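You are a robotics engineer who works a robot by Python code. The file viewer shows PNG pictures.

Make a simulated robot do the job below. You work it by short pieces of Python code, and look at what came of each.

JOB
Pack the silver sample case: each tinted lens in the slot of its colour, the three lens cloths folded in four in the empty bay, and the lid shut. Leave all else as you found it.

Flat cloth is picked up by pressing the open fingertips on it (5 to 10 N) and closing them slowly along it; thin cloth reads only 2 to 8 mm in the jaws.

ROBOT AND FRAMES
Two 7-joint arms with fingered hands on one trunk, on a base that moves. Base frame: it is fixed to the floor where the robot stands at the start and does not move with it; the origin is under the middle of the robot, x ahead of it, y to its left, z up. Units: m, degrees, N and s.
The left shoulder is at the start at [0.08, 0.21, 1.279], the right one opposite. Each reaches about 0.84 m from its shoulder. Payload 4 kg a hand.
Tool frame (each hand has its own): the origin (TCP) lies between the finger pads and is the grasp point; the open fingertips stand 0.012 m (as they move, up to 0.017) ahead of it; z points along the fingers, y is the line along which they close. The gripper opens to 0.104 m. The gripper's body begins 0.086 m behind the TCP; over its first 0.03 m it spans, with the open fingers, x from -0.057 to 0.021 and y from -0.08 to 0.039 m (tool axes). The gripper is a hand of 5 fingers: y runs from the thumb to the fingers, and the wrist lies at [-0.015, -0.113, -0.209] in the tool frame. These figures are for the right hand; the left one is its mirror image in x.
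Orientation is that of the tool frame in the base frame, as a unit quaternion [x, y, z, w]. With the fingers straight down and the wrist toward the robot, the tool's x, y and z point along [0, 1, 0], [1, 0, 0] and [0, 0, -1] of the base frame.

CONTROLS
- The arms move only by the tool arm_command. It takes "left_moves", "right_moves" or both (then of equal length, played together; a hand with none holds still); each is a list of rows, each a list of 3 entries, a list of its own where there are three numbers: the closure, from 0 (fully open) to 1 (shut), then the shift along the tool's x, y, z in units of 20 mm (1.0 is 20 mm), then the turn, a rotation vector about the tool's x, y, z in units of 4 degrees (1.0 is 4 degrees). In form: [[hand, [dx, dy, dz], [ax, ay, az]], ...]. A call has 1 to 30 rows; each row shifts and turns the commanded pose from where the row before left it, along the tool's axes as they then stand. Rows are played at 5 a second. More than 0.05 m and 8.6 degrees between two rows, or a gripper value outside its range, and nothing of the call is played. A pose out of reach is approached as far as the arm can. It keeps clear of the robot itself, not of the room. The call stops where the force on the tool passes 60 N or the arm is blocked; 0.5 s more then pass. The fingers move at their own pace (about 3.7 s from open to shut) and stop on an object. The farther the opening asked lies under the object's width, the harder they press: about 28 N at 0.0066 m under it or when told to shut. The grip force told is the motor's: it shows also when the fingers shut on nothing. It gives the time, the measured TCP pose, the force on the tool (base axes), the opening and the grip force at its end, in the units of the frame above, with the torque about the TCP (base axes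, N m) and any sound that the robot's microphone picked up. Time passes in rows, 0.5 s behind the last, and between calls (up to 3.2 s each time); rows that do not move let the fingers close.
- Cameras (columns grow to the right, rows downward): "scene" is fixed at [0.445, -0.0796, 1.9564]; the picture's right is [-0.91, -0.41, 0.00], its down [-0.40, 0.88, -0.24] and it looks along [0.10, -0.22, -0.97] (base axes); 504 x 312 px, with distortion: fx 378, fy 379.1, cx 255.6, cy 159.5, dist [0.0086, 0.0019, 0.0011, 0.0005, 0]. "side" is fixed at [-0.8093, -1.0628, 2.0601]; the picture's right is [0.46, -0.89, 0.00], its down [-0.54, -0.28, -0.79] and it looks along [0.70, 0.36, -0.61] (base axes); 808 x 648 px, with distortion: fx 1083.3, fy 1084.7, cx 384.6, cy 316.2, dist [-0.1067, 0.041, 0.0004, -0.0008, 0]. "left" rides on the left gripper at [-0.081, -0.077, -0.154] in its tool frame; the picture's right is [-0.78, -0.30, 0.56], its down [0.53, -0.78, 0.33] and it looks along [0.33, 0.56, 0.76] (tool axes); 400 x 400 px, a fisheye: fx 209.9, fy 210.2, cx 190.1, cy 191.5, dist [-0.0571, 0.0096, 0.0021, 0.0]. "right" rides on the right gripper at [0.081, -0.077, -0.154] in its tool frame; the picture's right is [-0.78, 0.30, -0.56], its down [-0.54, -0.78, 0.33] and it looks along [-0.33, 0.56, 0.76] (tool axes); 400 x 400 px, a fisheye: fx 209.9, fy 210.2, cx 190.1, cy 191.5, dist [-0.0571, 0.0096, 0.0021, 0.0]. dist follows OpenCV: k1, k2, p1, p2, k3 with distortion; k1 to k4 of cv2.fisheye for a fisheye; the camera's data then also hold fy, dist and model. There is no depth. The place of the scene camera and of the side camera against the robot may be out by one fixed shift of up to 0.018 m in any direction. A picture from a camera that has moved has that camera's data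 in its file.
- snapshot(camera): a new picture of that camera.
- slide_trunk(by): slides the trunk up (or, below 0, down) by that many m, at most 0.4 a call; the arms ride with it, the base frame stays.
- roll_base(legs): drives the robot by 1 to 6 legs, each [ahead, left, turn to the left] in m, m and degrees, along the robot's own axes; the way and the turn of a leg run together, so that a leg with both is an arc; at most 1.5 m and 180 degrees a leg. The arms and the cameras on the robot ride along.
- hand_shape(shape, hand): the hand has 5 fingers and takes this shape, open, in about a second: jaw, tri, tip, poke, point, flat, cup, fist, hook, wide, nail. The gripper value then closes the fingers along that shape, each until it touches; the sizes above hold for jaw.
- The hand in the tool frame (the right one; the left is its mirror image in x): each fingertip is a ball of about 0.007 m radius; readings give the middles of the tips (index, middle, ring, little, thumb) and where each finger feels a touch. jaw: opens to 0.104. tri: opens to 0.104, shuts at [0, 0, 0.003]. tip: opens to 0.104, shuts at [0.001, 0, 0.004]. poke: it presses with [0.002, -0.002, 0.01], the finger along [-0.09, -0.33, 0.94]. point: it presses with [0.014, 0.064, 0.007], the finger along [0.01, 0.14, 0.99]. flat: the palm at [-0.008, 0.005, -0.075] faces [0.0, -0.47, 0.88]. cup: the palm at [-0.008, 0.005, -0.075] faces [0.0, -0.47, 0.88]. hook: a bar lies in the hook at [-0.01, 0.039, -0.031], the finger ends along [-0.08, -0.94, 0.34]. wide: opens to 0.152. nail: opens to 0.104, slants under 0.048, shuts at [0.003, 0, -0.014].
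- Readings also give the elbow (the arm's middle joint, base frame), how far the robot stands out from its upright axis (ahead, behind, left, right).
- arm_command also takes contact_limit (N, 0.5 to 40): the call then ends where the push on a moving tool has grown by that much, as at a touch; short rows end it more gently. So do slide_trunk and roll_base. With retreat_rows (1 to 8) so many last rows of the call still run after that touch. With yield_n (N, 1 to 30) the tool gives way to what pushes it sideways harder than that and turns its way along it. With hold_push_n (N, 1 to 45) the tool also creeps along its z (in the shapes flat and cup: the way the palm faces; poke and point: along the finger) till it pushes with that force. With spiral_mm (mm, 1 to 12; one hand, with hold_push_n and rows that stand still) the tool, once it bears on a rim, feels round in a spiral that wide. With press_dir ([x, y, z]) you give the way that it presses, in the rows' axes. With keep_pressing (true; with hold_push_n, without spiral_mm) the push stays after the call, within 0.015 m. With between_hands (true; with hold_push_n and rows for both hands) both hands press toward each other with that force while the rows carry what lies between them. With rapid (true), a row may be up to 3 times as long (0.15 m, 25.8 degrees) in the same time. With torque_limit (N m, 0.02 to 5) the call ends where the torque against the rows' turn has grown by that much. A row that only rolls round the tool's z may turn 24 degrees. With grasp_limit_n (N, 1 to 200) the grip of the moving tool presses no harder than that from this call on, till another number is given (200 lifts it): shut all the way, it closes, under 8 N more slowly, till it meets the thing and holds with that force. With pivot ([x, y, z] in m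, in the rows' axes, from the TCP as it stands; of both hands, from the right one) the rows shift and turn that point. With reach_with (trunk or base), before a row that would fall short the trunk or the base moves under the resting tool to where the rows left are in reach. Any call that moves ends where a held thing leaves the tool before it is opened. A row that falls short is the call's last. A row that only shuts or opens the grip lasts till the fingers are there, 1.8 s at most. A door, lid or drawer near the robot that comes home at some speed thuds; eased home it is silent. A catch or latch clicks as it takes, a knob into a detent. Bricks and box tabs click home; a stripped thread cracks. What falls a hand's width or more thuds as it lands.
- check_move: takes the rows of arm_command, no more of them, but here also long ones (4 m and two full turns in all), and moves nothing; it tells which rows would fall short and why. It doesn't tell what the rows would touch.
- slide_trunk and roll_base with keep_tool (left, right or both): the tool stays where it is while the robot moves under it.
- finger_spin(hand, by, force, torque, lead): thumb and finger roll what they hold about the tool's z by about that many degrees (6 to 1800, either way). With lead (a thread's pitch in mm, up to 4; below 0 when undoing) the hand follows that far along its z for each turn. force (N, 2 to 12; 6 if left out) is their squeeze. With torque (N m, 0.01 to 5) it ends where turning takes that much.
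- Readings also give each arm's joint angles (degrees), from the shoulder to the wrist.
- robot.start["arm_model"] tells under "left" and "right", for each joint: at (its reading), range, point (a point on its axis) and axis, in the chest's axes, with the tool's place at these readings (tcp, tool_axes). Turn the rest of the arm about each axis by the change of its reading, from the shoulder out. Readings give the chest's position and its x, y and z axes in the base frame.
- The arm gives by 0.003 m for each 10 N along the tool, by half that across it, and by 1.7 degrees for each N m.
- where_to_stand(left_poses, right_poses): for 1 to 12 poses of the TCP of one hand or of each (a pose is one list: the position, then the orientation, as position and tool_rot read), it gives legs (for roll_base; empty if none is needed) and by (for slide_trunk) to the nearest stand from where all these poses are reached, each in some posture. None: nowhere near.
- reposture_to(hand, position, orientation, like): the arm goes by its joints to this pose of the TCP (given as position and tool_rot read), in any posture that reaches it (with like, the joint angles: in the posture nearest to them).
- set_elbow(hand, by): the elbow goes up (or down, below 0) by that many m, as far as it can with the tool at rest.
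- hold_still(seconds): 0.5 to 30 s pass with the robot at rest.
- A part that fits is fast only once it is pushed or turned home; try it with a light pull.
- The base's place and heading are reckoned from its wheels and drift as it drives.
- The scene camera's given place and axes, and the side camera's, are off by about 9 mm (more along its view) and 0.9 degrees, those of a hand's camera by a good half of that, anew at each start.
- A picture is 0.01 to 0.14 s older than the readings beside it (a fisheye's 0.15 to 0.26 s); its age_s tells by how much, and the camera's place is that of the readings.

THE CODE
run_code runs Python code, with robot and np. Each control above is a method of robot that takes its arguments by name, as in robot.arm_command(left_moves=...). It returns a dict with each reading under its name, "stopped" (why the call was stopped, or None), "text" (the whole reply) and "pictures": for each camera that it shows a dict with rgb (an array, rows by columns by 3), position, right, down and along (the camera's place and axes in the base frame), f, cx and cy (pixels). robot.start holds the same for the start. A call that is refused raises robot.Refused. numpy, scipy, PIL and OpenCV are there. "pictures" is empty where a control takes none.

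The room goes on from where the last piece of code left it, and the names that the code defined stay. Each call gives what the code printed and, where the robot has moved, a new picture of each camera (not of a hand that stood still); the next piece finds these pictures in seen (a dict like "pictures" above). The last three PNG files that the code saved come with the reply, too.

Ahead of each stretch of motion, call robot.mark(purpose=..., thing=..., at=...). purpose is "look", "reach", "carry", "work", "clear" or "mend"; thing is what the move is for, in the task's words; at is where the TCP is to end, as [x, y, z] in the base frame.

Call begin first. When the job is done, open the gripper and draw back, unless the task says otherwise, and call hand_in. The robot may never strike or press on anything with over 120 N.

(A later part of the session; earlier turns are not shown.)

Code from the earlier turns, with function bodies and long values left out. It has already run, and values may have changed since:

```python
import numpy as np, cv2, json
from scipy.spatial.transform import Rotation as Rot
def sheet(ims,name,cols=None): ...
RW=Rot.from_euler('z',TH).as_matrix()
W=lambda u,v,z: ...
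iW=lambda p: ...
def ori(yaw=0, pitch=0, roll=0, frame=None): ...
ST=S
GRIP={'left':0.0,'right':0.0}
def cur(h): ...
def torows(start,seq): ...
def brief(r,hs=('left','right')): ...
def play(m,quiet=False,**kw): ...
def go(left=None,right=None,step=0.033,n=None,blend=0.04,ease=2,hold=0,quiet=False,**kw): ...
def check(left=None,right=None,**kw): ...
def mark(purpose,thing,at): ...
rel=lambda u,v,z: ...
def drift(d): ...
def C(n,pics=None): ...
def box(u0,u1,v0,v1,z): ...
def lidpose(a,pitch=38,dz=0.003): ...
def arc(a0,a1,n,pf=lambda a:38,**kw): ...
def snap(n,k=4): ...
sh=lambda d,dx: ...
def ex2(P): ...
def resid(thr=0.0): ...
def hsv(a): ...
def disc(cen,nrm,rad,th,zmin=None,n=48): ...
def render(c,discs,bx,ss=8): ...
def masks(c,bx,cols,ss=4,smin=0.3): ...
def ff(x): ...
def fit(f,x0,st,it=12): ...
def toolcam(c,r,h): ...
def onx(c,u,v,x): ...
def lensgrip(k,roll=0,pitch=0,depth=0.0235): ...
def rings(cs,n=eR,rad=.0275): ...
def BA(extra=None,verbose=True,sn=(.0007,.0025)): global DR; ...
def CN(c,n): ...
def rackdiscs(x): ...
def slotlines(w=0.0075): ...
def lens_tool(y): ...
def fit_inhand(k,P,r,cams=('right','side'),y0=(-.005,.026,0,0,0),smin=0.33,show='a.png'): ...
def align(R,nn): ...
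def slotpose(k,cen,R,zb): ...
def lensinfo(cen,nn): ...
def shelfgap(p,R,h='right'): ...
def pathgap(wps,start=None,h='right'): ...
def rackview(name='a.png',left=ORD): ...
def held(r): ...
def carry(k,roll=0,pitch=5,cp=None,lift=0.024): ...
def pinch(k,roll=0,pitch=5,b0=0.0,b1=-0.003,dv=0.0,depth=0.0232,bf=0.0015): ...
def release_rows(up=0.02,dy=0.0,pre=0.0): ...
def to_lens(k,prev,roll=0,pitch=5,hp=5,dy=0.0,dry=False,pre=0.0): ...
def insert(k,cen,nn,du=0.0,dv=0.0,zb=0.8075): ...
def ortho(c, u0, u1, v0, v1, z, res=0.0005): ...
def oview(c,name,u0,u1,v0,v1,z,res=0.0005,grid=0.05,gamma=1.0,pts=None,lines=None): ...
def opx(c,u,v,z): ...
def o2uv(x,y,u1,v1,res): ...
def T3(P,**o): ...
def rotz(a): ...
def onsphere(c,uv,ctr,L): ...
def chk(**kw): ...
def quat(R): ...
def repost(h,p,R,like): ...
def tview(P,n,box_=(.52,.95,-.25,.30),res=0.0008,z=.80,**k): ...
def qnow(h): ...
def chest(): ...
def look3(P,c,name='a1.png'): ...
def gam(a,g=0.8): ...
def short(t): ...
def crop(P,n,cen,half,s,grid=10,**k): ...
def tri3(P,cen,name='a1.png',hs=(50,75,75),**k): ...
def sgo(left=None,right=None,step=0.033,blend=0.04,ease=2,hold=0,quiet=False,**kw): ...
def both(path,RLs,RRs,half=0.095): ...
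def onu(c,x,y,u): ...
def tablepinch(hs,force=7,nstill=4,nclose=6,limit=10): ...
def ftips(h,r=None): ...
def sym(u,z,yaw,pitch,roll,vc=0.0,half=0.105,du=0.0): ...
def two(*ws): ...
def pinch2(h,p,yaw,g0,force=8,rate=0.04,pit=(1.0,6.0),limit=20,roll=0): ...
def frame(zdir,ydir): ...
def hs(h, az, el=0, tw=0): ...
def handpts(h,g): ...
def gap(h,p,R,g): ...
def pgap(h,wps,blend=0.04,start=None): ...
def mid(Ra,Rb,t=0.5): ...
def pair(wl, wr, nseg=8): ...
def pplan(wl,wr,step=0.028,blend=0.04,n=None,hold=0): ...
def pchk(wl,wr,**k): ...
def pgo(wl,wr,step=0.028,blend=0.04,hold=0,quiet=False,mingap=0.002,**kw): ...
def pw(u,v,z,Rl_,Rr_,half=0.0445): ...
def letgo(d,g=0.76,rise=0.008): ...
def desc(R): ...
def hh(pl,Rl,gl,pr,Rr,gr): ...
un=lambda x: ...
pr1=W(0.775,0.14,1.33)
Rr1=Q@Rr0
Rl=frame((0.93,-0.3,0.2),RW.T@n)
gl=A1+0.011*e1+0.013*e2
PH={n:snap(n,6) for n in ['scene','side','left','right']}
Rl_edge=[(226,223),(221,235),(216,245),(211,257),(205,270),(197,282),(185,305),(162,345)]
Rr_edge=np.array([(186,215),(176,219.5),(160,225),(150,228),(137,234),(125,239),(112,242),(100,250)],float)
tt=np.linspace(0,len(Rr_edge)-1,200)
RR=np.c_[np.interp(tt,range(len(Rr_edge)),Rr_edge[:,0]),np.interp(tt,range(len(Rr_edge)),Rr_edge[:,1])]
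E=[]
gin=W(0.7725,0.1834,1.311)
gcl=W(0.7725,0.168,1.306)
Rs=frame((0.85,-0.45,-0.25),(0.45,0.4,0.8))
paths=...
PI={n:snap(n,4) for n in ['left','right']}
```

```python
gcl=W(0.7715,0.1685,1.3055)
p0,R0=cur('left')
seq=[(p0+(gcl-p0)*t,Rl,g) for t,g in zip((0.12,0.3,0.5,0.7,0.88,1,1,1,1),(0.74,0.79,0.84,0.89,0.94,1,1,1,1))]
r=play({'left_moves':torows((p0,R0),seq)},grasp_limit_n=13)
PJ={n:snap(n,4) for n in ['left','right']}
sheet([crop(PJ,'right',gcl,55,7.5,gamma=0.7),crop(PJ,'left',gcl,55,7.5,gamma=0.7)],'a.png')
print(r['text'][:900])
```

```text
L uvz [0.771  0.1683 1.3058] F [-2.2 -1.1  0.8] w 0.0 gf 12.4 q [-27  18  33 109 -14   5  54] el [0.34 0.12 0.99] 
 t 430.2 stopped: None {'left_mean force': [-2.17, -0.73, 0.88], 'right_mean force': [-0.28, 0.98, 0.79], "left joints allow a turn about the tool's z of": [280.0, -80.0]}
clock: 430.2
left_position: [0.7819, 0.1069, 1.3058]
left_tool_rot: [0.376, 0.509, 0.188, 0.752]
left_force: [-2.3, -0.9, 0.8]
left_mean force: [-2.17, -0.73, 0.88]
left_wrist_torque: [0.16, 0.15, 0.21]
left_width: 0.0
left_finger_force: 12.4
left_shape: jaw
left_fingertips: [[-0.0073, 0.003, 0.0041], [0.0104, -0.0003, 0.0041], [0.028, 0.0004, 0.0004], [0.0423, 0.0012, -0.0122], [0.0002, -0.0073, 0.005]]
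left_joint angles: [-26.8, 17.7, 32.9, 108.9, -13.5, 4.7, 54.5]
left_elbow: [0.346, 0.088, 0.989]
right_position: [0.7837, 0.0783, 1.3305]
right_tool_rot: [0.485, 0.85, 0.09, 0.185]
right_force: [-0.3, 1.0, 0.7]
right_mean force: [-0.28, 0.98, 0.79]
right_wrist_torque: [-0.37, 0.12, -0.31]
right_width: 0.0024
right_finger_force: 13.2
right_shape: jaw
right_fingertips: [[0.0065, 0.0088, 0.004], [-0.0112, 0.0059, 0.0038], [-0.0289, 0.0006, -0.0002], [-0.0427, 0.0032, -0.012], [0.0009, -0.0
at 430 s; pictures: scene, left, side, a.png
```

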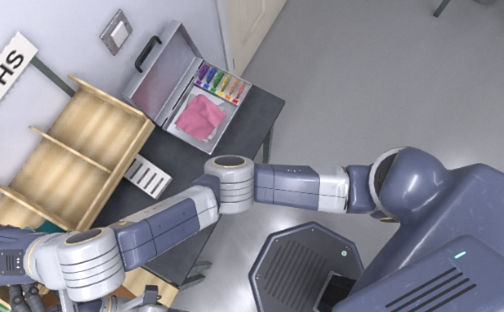

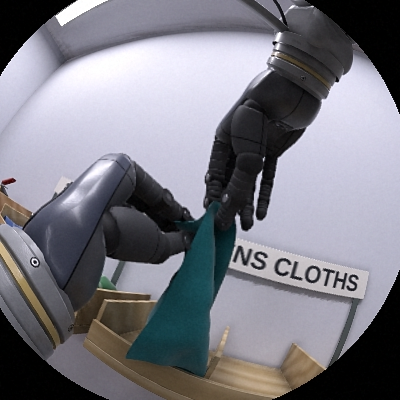

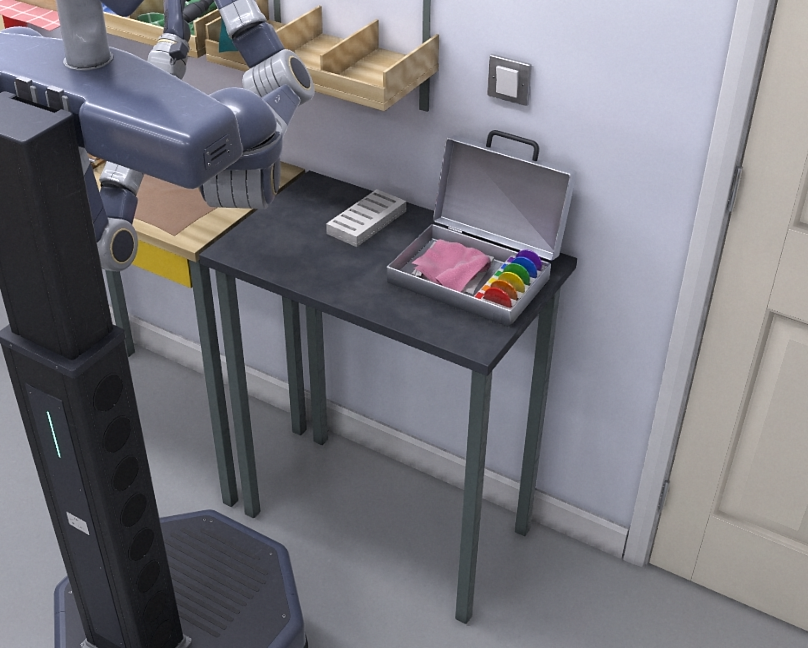

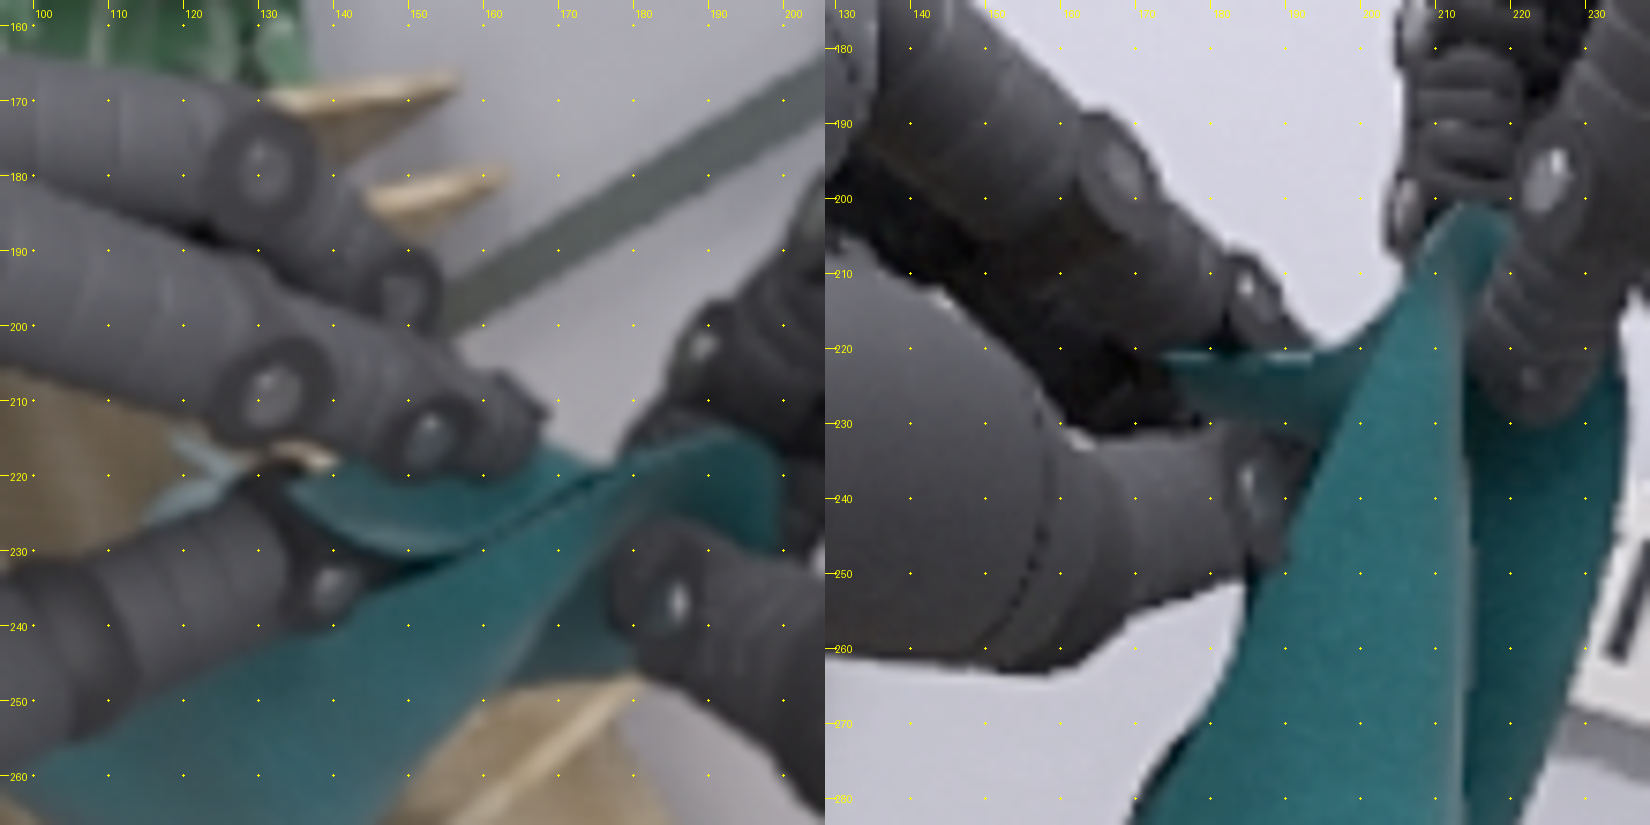

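```python
pr,Rr=cur('right'); pl,Rl=cur('left')
from scipy.spatial.transform import Slerp
def sl(Ra,Rb,t): return Slerp([0,1],Rot.from_matrix([Ra,Rb]))(t).as_matrix()
RL2=ori(-45,32,-12); RR2=hs('right',38,-8,15)
print(desc(RL2),desc(RR2))
wl=[(W(0.768,0.175,1.312),Rl,1),(W(0.762,0.185,1.345),sl(Rl,RL2,0.12),1),(W(0.758,0.175,1.38),sl(Rl,RL2,0.45),1),(W(0.758,0.135,1.392),sl(Rl,RL2,0.8),1),(W(0.758,0.10,1.395),RL2,1)]
wr=[(pr-0.035*Rr[:,2]-0.012*Rr[:,1],Rr,0.72),(W(0.745,0.045,1.375),sl(Rr,RR2,0.12),0.68),(W(0.705,-0.035,1.33),sl(Rr,RR2,0.45),0.66),(W(0.68,-0.04,1.25),sl(Rr,RR2,0.8),0.66),(W(0.69,0.015,1.195),RR2,0.66)]
print(pchk(wl,wr))
for a,b in zip(wl,wr): print(hh(*a,*b))
```

```text
z(0.22 -0.51 -0.83) y(0.60 -0.60 0.53) z(0.78 0.61 -0.14) y(0.62 -0.74 0.26)
('every row is in reach', (21, np.float64(0.0437), np.float64(0.2323), (0.0825, 'div3', 12), (0.0894, 'lip', 4)))
(0.0318, 0, 0)
(0.1105, 0, 0)
(0.188, 23, 23)
(0.2112, 0, 0)
(0.1995, 16, 0)
at 430 s; pictures: scene, side
```

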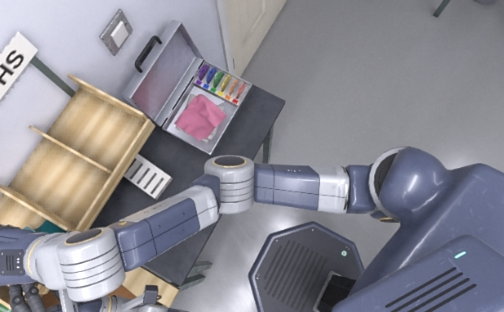

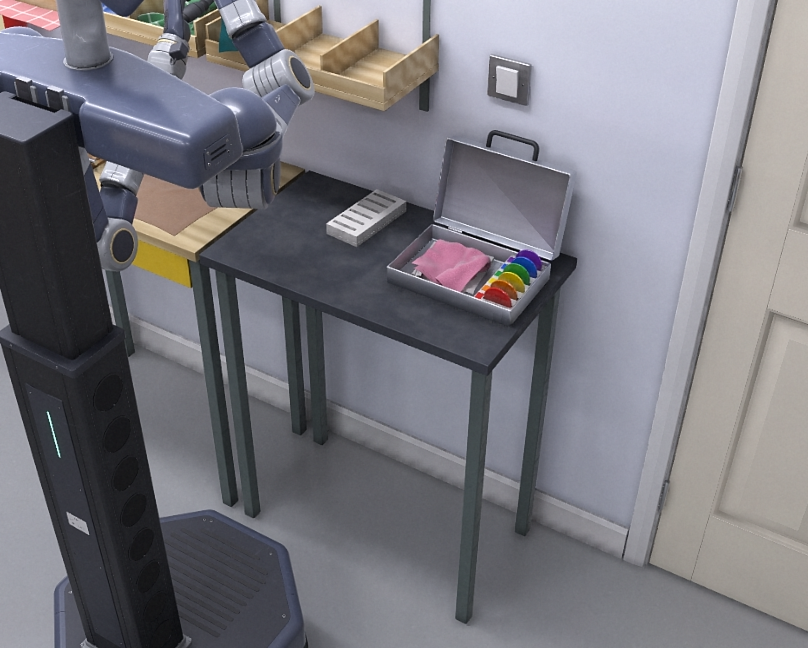

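```python
print([hh(pl,Rl,1,pr-Rr[:,1]*s,Rr,g) for s,g in ((0,1),(0.002,0.9),(0.004,0.82),(0.006,0.75))])
GRIP['right']=0.66
m,info=pplan(wl,wr,step=0.028,hold=2)
pre_r=[[0.9,[0,-0.1,0],[0,0,0]],[0.82,[0,-0.1,0],[0,0,0]],[0.75,[0,-0.1,-0.1],[0,0,0]],[0.72,[0,0,-0.2],[0,0,0]]]
pre_l=[[1,[0,0,0],[0,0,0]]]*4
# take the prefix's shift out of the first rows of the path
rows=[[r_[0],list(r_[1]),list(r_[2])] for r_ in m['right_moves']]
for k in (1,2,3):
    rows[k][1][1]+=0.1; rows[k][1][2]+=0.1
for k in range(3): rows[k][0]=0.72
mm={'left_moves':pre_l+m['left_moves'],'right_moves':pre_r+rows}
t=robot.check_move(**mm)['text'][:200]; print(len(mm['left_moves']),t)
if 'every row is in reach' in t:
    mark('reach','second corner of the teal lens cloth',W(0.75,0.11,1.19))
    r=play(mm)
    PK={n:snap(n,6) for n in ['scene','side','left','right']}
    cen=W(0.77,0.12,1.25)
    sheet([crop(PK,'right',cen,110,4,gamma=0.7),crop(PK,'left',cen,110,4,gamma=0.7)],'a.png')
    sheet([crop(PK,'scene',cen,60,7),crop(PK,'side',cen,60,7)],'b.png')
```

```text
[(0.009, 0, 0), (0.0089, 0, 0), (0.0091, 0, 0), (0.0094, 0, 0)]
27 every row is in reach
left fingertips at the last pose, as now bent (base frame): [[0.76, 0.032, 1.395], [0.773, 0.044, 1.39], [0.787, 0.056, 1.39], [0.796, 0.069, 1.398], [0.76, 0.043, 1.387]]
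right 
L uvz [0.7583 0.1006 1.3949] F [-2.1 -1.6  0.3] w 0.0 gf 13.1 q [ 40  89 -32  74  97 -80  -9] el [0.5  0.36 1.26] 
R uvz [0.6889 0.0155 1.1956] F [-1.8  2.1  0. ] w 0.0337 gf 0.2 q [-31  16 -24 112 -63 -62 123] el [ 0.34 -0.23  0.99] 
 t 436.6 stopped: None {'left_mean force': [-1.89, -1.87, 0.1], 'right_mean force': [-1.6, 2.23, -0.15], "left joints allow a turn about the tool's z of": [70.0, -50.0], "right joints allow a turn about the tool's z of": [190.0, -50.0]}
at 437 s; pictures: scene, right, left, side, a.png, b.png
```

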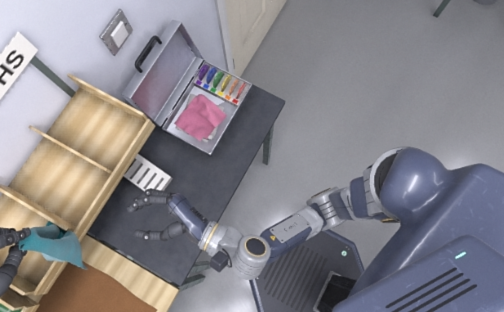

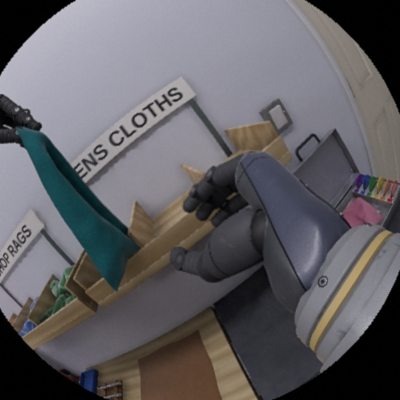

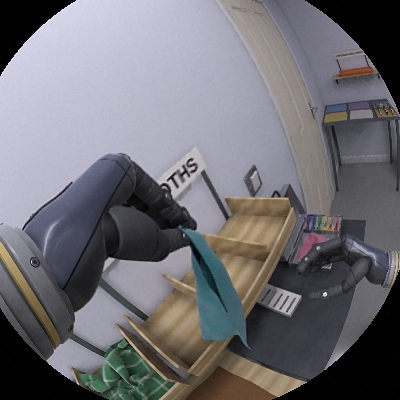

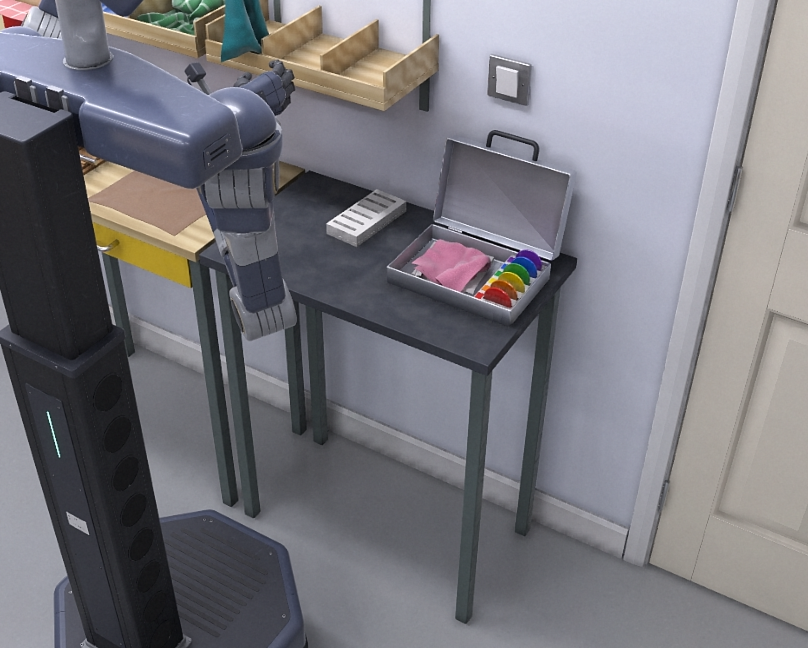

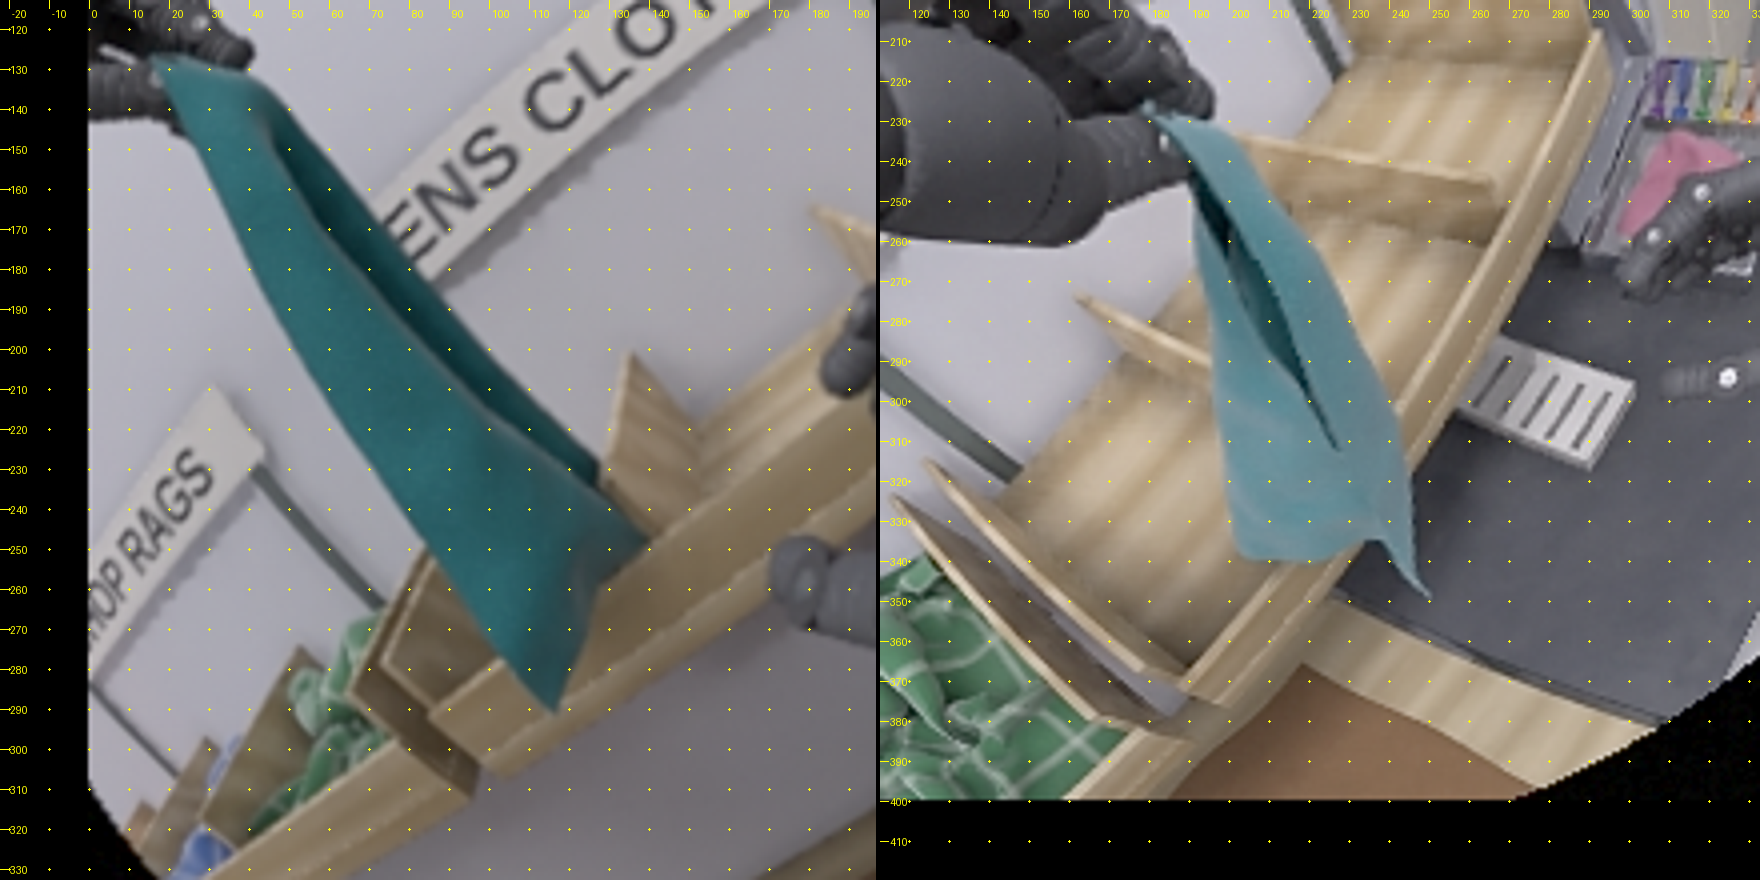

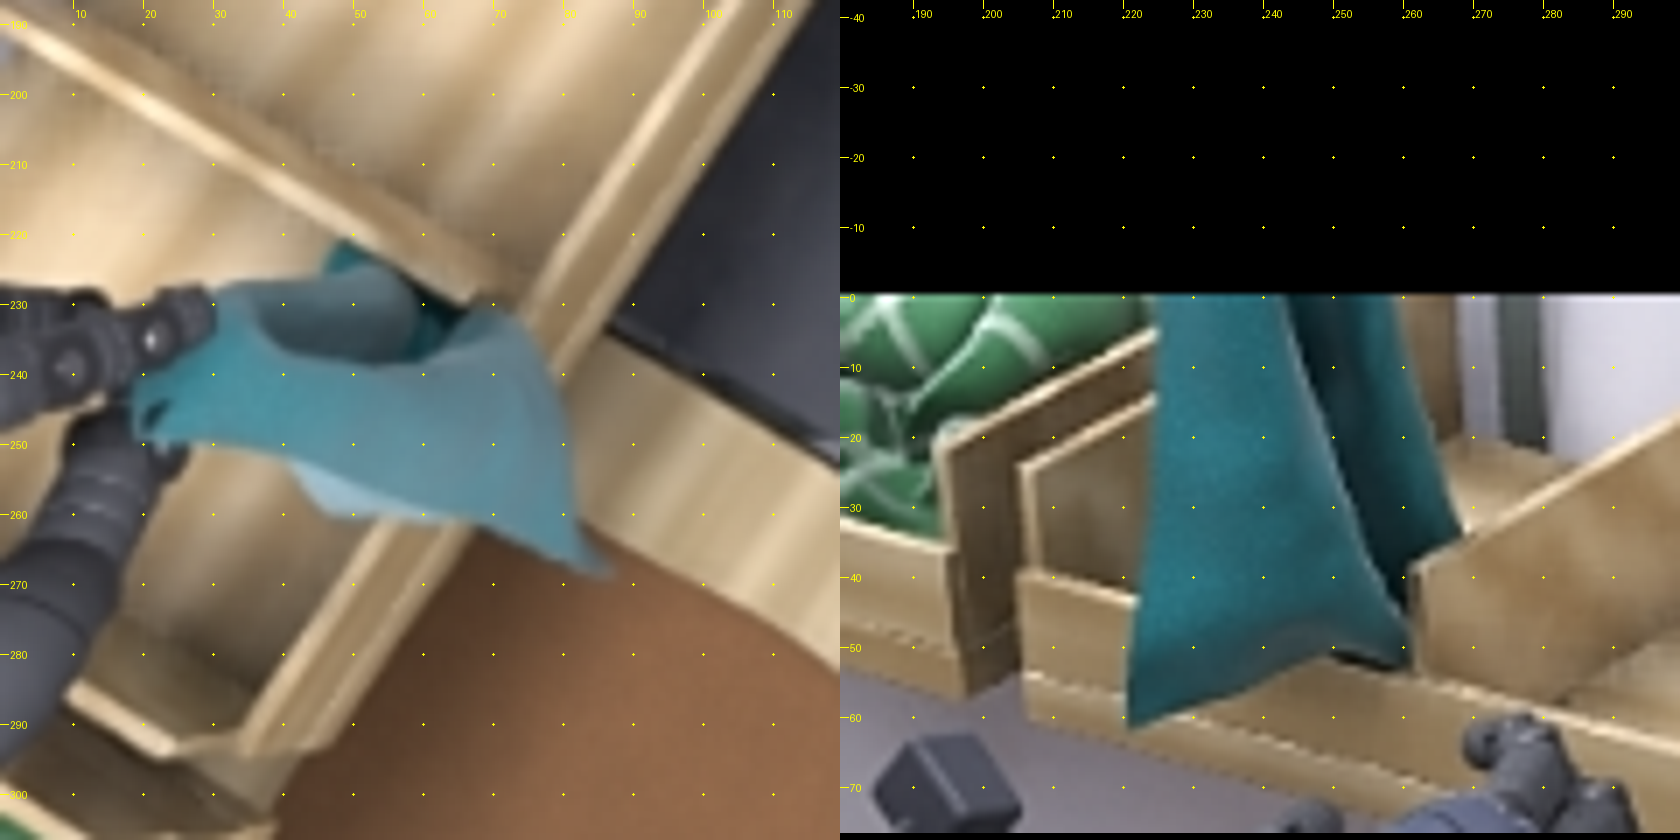

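```python
A=T3(PK,right=(116,291),left=(250,349),scene=(87,269),side=(221,61.5)); print(A)
def edge(P,c1,pts1,c2,poly):
    poly=np.array(poly,float); tt=np.linspace(0,len(poly)-1,300); RR=np.c_[np.interp(tt,range(len(poly)),poly[:,0]),np.interp(tt,range(len(poly)),poly[:,1])]
    out=[]
    for q in pts1:
        b=min(((T3(P,**{c1:q,c2:tuple(p)}),p) for p in RR),key=lambda x:x[0][1].sum()); out.append(b[0][0]); print(q,np.round(b[1]),np.round(b[0][0],4),b[0][1])
    return out
print('side edge'); S=edge(PK,'side',[(228,59),(235,57),(242,53.5),(248,51)],'scene',[(87,269),(83,263),(82,255),(81,247),(79,240),(75,233),(70,229)])
print('front edge'); F=edge(PK,'side',[(221.5,52),(222,43),(223.5,30),(224.5,15)],'scene',[(87,269),(80,266),(70,262),(60,259),(50,255),(40,252)])
```

```text
(array([0.7348, 0.1465, 1.166 ]), array([0.0015, 0.0013, 0.0014, 0.0011]))
side edge
(228, 59) [ 83. 263.] [0.749  0.1411 1.1678] [0.0001 0.0001]
(235, 57) [ 82. 256.] [0.7571 0.1299 1.1715] [0. 0.]
(242, 53.5) [ 81. 248.] [0.7639 0.1176 1.1789] [0.0001 0.0001]
(248, 51) [ 80. 242.] [0.7717 0.1085 1.1832] [0. 0.]
front edge
(221.5, 52) [ 83. 267.] [0.7353 0.1439 1.1872] [0. 0.]
(222, 43) [ 80. 266.] [0.7348 0.1402 1.2067] [0. 0.]
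(223.5, 30) [ 74. 264.] [0.7375 0.1359 1.233 ] [0. 0.]
(224.5, 15) [ 67. 261.] [0.7387 0.1312 1.2635] [0. 0.]
at 437 s; pictures: none, as the robot has not moved
```

```python
A=np.array([0.735,0.1465,1.166]); e1=un(np.array([0,-0.15,0.99])); e2=un(np.array([0.022,-0.0166,0.0055]))
g=A+0.013*e1+0.017*e2; print(g); g2=W(*g)
pl,Rl=cur('left')
nn=-un(np.cross(e1,e2))
for az,el,tw in [(0,10,0),(5,15,0),(10,15,0),(10,25,0),(15,20,0),(20,20,0),(5,30,0),(10,15,-10),(0,20,10)]:
    R=hs('right',az,el,tw); w=[(g2-0.065*R[:,2]+W(0,-0.012,0),R,0.66),(g2-0.03*R[:,2],R,0.66),(g2,R,0.66)]
    w2=w+[(W(0.70,0.04,1.27),hs('right',30,-10,45),1),(W(0.66,-0.05,1.36),ori(25,50,12),1)]
    print(az,el,tw,'mis %.0f'%np.degrees(np.arccos((RW.T@R[:,1])@nn)),short(chk(right=w)),short(chk(right=w2)),pgap('right',w)[:3],hh(pl,Rl,1,g2,R,0.66))
```

```text
[0.7483 0.1345 1.1822]
0 10 0 mis 36 no(7.. 10|row 7: joint 7 at its end (1 is at the should) no(7.. 8|row 7: joint 7 at its end (1 is at the should) (0.032, 'lip', 4) (0.1855, 16, 0)
5 15 0 mis 41 no(6.. 10|row 6: joint 7 at its end (1 is at the should) no(6.. 8|row 6: joint 7 at its end (1 is at the should) (0.0283, 'lip', 8) (0.1853, 16, 0)
10 15 0 mis 46 no(6.. 10|row 6: joint 7 at its end (1 is at the should) no(6.. 8|row 6: joint 7 at its end (1 is at the should) (0.0263, 'lip', 8) (0.1853, 16, 0)
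10 25 0 mis 46 no(5.. 10|row 5: joint 7 at its end (1 is at the should) no(6.. 9|row 6: joint 7 at its end (1 is at the should) (0.0218, 'lip', 8) (0.185, 16, 0)
15 20 0 mis 51 no(6.. 9|row 6: joint 7 at its end (1 is at the should) no(5.. 8|row 5: joint 7 at its end (1 is at the should) (0.0221, 'lip', 8) (0.1851, 16, 0)
20 20 0 mis 56 no(5.. 8|row 5: joint 7 at its end (1 is at the should) no(5.. 7|row 5: joint 7 at its end (1 is at the should) (0.0203, 'lip', 8) (0.1852, 16, 0)
5 30 0 mis 41 no(6.. 11|row 6: joint 7 at its end (1 is at the should) no(6.. 9|row 6: joint 7 at its end (1 is at the should) (0.0216, 'lip', 8) (0.1849, 16, 0)
10 15 -10 mis 48 no(6.. 10|row 6: joint 7 at its end (1 is at the should) no(6.. 8|row 6: joint 7 at its end (1 is at the should) (0.0261, 'lip', 4) (0.1895, 16, 0)
0 20 10 mis 36 no(7.. 11|row 7: joint 7 at its end (1 is at the should) no(7.. 9|row 7: joint 7 at its end (1 is at the should) (0.0297, 'lip', 8) (0.1813, 16, 0)
at 437 s; pictures: scene, side
```

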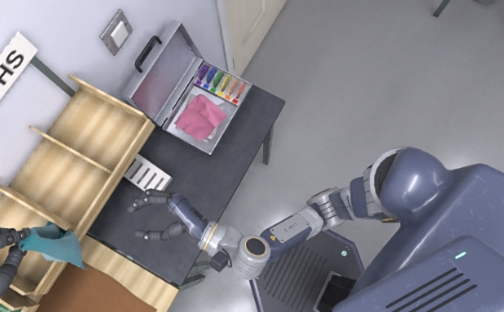

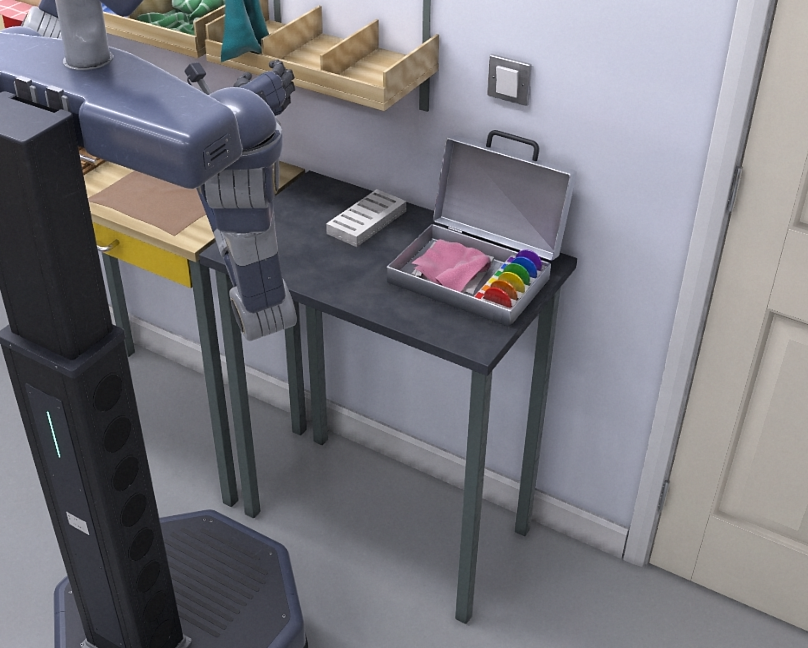

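```python
print(chk(right=[(g2,hs('right',10,15),0.66)]))
for az in (0,12,24):
  for el in (-40,-25,-10,0):
    for tw in (-15,10,35):
        R=hs('right',az,el,tw); w=[(g2-0.06*R[:,2]+W(0,-0.012,0),R,0.66),(g2-0.03*R[:,2],R,0.66),(g2,R,0.66)]
        print(az,el,tw,'mis %.0f'%np.degrees(np.arccos((RW.T@R[:,1])@nn)),short(chk(right=w))[:50],pgap('right',w)[:2])
```

```text
8 rows: right hand would fall short: row 6, 7, 8 (row 6: joint 7 at its end (1 is at the shoulder); short by 0.007 m and 2.0 degrees; another posture of the arm reaches the last pose; with reach_with the robot looks for a place from which the rows are in reach)
0 -40 -15 mis 26 OK (0.0345, 'lip')
0 -40 10 mis 44 OK (0.0326, 'lip')
0 -40 35 mis 67 OK (0.0317, 'lip')
0 -25 -15 mis 29 OK (0.0357, 'lip')
0 -25 10 mis 43 OK (0.0352, 'lip')
0 -25 35 mis 63 OK (0.0351, 'lip')
0 -10 -15 mis 33 no(9.. 11|row 9: joint 7 at its end (1 is at the s (0.0356, 'lip')
0 -10 10 mis 41 OK (0.0353, 'lip')
0 -10 35 mis 58 OK (0.0366, 'lip')
0 0 -15 mis 36 no(8.. 11|row 8: joint 7 at its end (1 is at the s (0.0337, 'lip')
0 0 10 mis 39 OK (0.0342, 'lip')
0 0 35 mis 54 OK (0.0347, 'lip')
12 -40 -15 mis 38 OK (0.0312, 'lip')
12 -40 10 mis 56 OK (0.0286, 'lip')
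12 -40 35 mis 77 OK (0.029, 'lip')
12 -25 -15 mis 41 OK (0.0307, 'lip')
12 -25 10 mis 54 OK (0.0312, 'lip')
12 -25 35 mis 72 OK (0.0302, 'lip')
12 -10 -15 mis 45 OK (0.0306, 'lip')
12 -10 10 mis 52 OK (0.03, 'lip')
12 -10 35 mis 66 OK (0.0317, 'lip')
12 0 -15 mis 47 no(9.. 10|row 9: joint 7 at its end (1 is at the s (0.0294, 'lip')
12 0 10 mis 50 OK (0.0289, 'lip')
12 0 35 mis 61 OK (0.0304, 'lip')
24 -40 -15 mis 49 OK (0.0265, 'lip')
24 -40 10 mis 68 OK (0.0252, 'lip')
24 -40 35 mis 88 OK (0.0246, 'lip')
24 -25 -15 mis 53 OK (0.0261, 'lip')
24 -25 10 mis 66 OK (0.0267, 'lip')
24 -25 35 mis 82 OK (0.0259, 'lip')
24 -10 -15 mis 56 OK (0.0261, 'lip')
24 -10 10 mis 63 OK (0.025, 'lip')
24 -10 35 mis 75 OK (0.0247, 'lip')
24 0 -15 mis 59 OK (0.0255, 'lip')
24 0 10 mis 62 OK (0.0241, 'lip')
24 0 35 mis 70 OK (0.0233, 'lip')
at 437 s; pictures: scene, side
```

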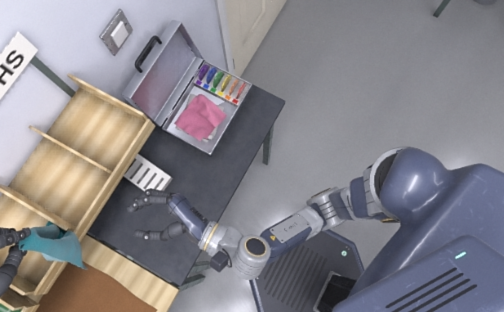

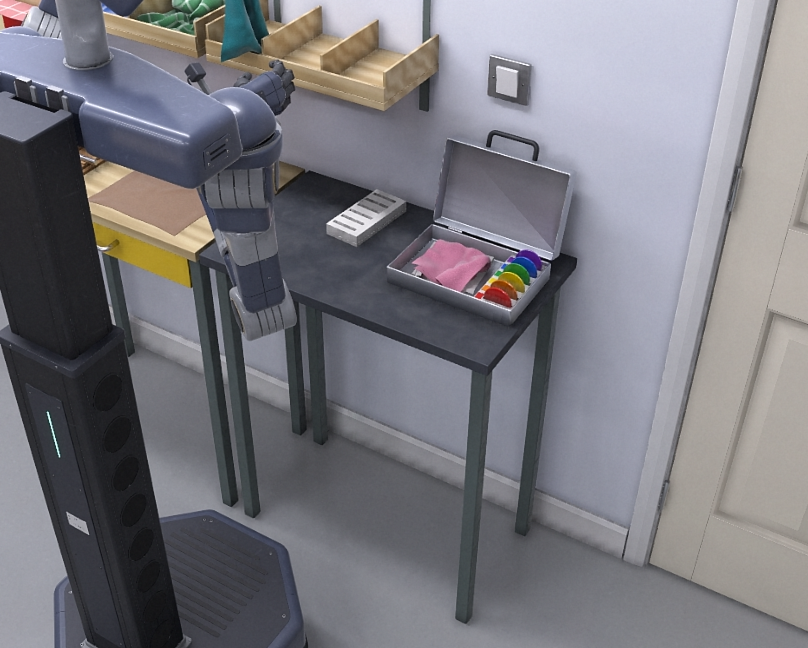

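```python
R2=hs('right',3,-4,8); g2=W(0.7475,0.1345,1.183)
w=[(g2-0.062*R2[:,2]+W(0,-0.014,0),R2,0.64),(g2-0.03*R2[:,2],R2,0.64),(g2,R2,0.64)]
later=[(W(0.72,0.075,1.215),hs('right',15,-12,25),1),(W(0.68,0.0,1.29),hs('right',30,-22,48),1),(W(0.65,-0.06,1.36),ori(22,50,28),1),(W(0.60,-0.095,1.20),ori(22,30,30),1),(W(0.58,-0.103,1.07),ori(20,22,30),1)]
print([desc(x[1]) for x in later])
print(short(chk(right=w)),short(chk(right=w+later)))
mark('reach','second corner of the teal lens cloth',g2)
r=sgo(right=w,step=0.022,blend=0.025)
PL={n:snap(n,4) for n in ['scene','side','left','right']}
sheet([crop(PL,'right',g2,55,7.5,gamma=0.7,pts=[g2]),crop(PL,'left',g2,45,9,gamma=0.7,pts=[g2])],'a.png')
```

```text
['z(0.94 0.25 -0.21) y(0.32 -0.85 0.41)', 'z(0.80 0.46 -0.37) y(0.58 -0.44 0.69)', 'z(0.45 0.69 -0.57) y(0.60 0.24 0.77)', 'z(0.21 0.63 -0.75) y(0.80 0.32 0.50)', 'z(0.13 0.58 -0.80) y(0.87 0.32 0.37)']
OK OK
R uvz [0.7482 0.1341 1.1825] F [-1.3 -1.   0.1] w 0.036 gf 0.0 q [ -57   63  -19   33  -76 -101  166] el [ 0.42 -0.05  1.13] 
Traceback (most recent call last):
  File "code10", line 67, in go
    return play(plan(left,right,step,n,blend,ease,hold),quiet,**kw)
  File "code10", line 63, in play
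    upd(r,hs,quiet and not r['stopped'])
    ~~~^^^^^^^^^^^^^^^^^^^^^^^^^^^^^^^^^
  File "code10", line 54, in upd
    if not quiet: brief(r,hs)
                  ~~~~~^^^^^^
  File "code10", line 49, in brief
    ex_={k:v for k,v in r.items() if k not in S and not (k.startswith(('left','right')) and 'touch' in k)}
                                     ^^^^^^^^^^
ValueError: The truth value of an array with more than one element is ambiguous. Use a.any() or a.all()
at 440 s; pictures: scene, right, side
```

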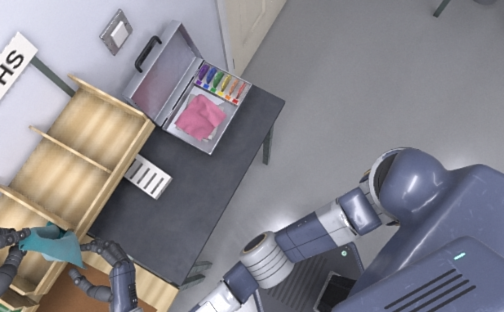

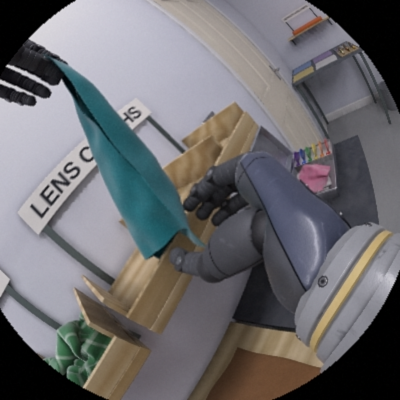

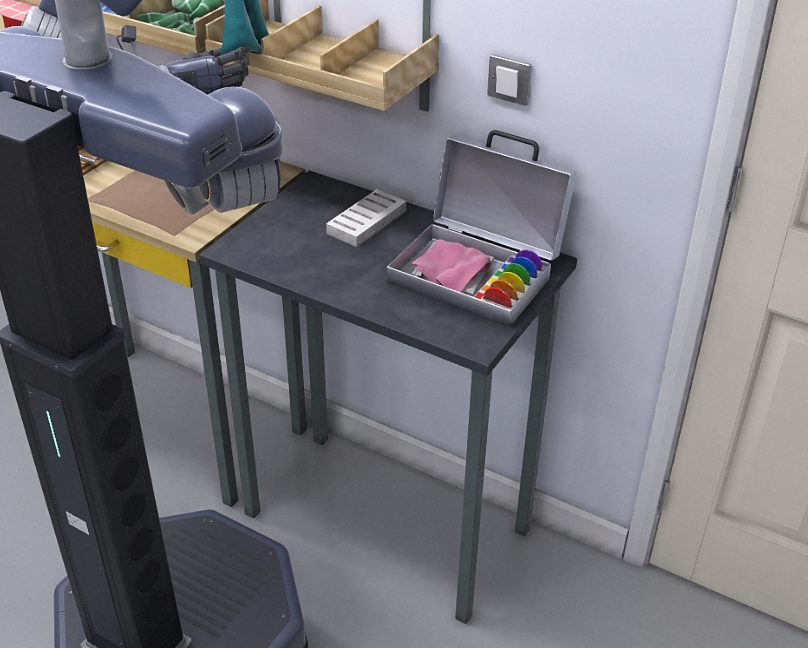

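```python
S=robot.start
import types
def names(co):
    s=set(co.co_names)
    for c_ in co.co_consts:
        if isinstance(c_,types.CodeType): s|=names(c_)
    return s
mine={'A','B','Cc','F','E','Q','n','g','m','w','r','t','c','a','b','L','R','RR','R2','RL2','RR2','e1','e2','nn','un','sl','hh','edge','top','pre','tg','gl','rows','info','seq','pts','cen','paths','later','fs','tt','cl','cr','desc','zl','bis','yw','pt'}
for k,f in list(globals().items()):
    if isinstance(f,types.FunctionType) and f.__globals__ is globals():
        x=names(f.__code__)&mine
        if x: print(k,x)
print(ST['clock'],ST['stopped'],GRIP)
PL={n_:snap(n_,4) for n_ in ['scene','side','left','right']}
sheet([crop(PL,'right',g2,55,7.5,gamma=0.7,pts=[g2]),crop(PL,'left',g2,45,9,gamma=0.7,pts=[g2])],'a.png')
sheet([crop(PL,'scene',g2,35,11,gamma=0.8,pts=[g2]),crop(PL,'side',g2,35,11,gamma=0.8,pts=[g2])],'b.png')
```

```text
rel {'B'}
439.9 None {'left': 1.0, 'right': 0.64}
at 440 s; pictures: a.png, b.png
```

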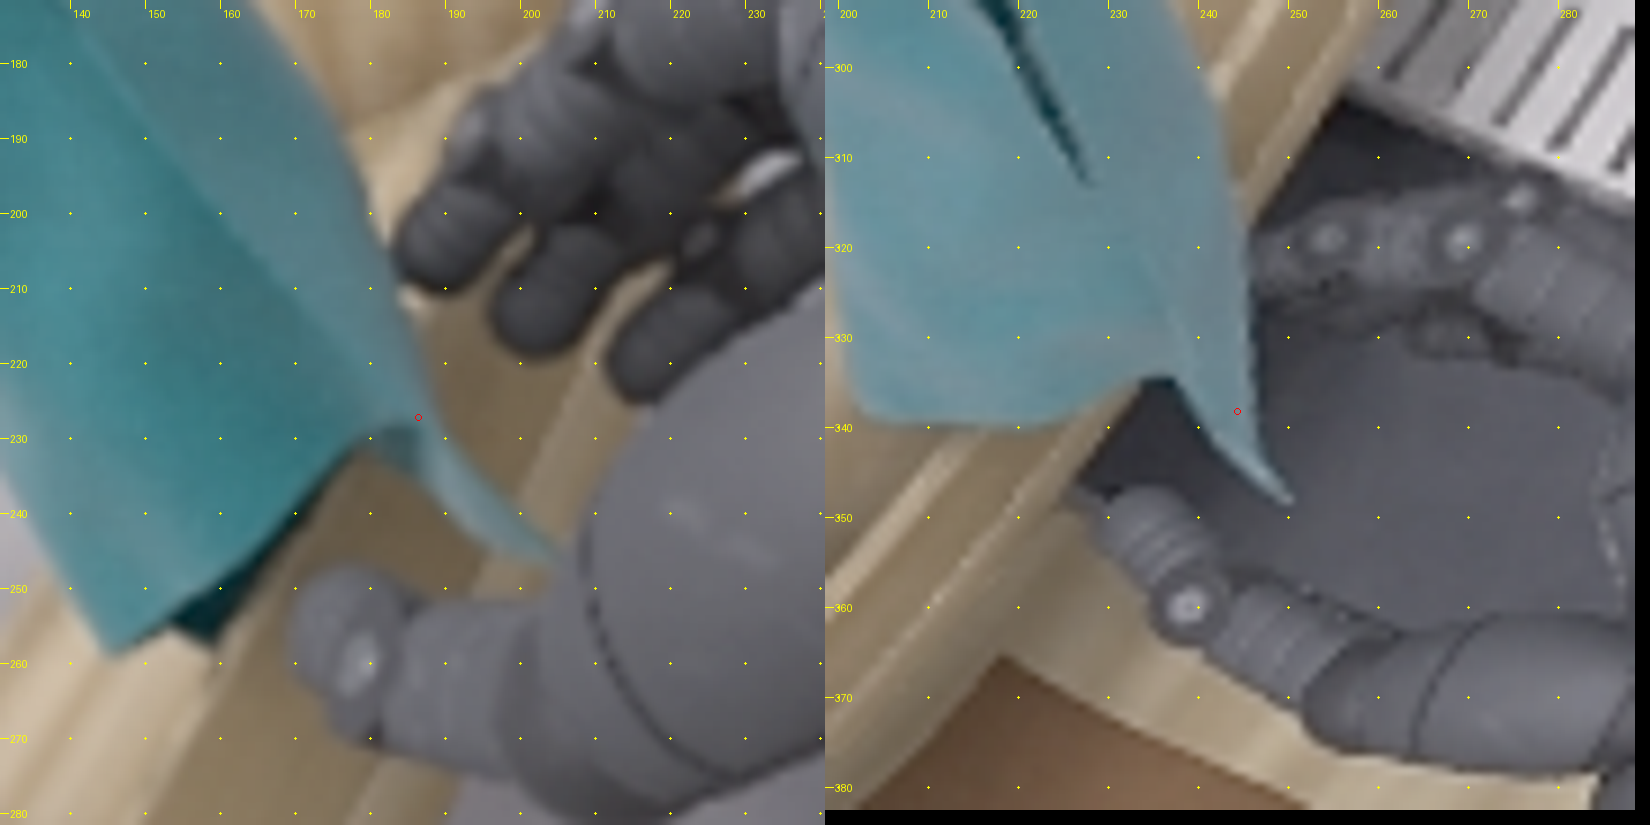

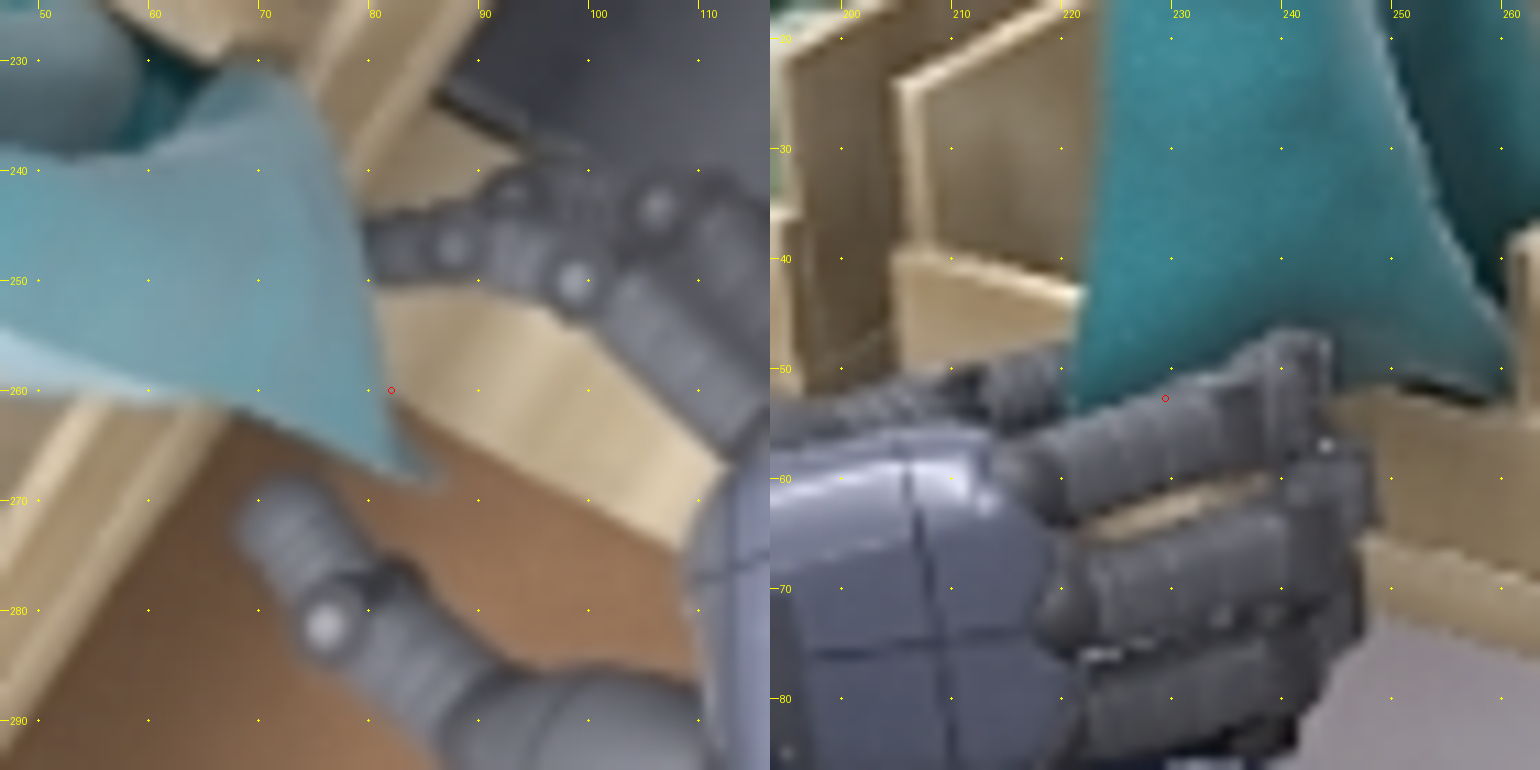

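```python
p0,R0=cur('right'); p1=W(0.748,0.1345,1.185)
seq=[(p0+(p1-p0)*t_,R2,g_) for t_,g_ in zip((0.3,0.6,1,1,1,1,1,1),(0.71,0.78,0.85,0.92,1,1,1,1))]
r=play({'right_moves':torows((p0,R0),seq)},grasp_limit_n=13)
PM={n_:snap(n_,4) for n_ in ['scene','side','left','right']}
sheet([crop(PM,'right',g2,55,7.5,gamma=0.7),crop(PM,'left',g2,45,9,gamma=0.7)],'a.png')
print(r['right_fingertips'])
```

```text
R uvz [0.7478 0.1343 1.1848] F [-1.9 -0.6  1.1] w 0.0065 gf 13.6 q [ -57   63  -19   34  -76 -101  166] el [ 0.42 -0.05  1.13] 
 t 442.9 stopped: None {'left_mean force': [-1.02, -2.18, 0.5], 'right_mean force': [-1.92, -0.49, 1.12], "right joints allow a turn about the tool's z of": [0.0, -130.0]}
[[0.0058, 0.0102, 0.0041], [-0.0105, 0.0081, 0.0016], [-0.0277, 0.0066, -0.0004], [-0.0418, 0.0075, -0.0122], [-0.0006, -0.0017, 0.0004]]
at 443 s; pictures: scene, right, side, a.png
```

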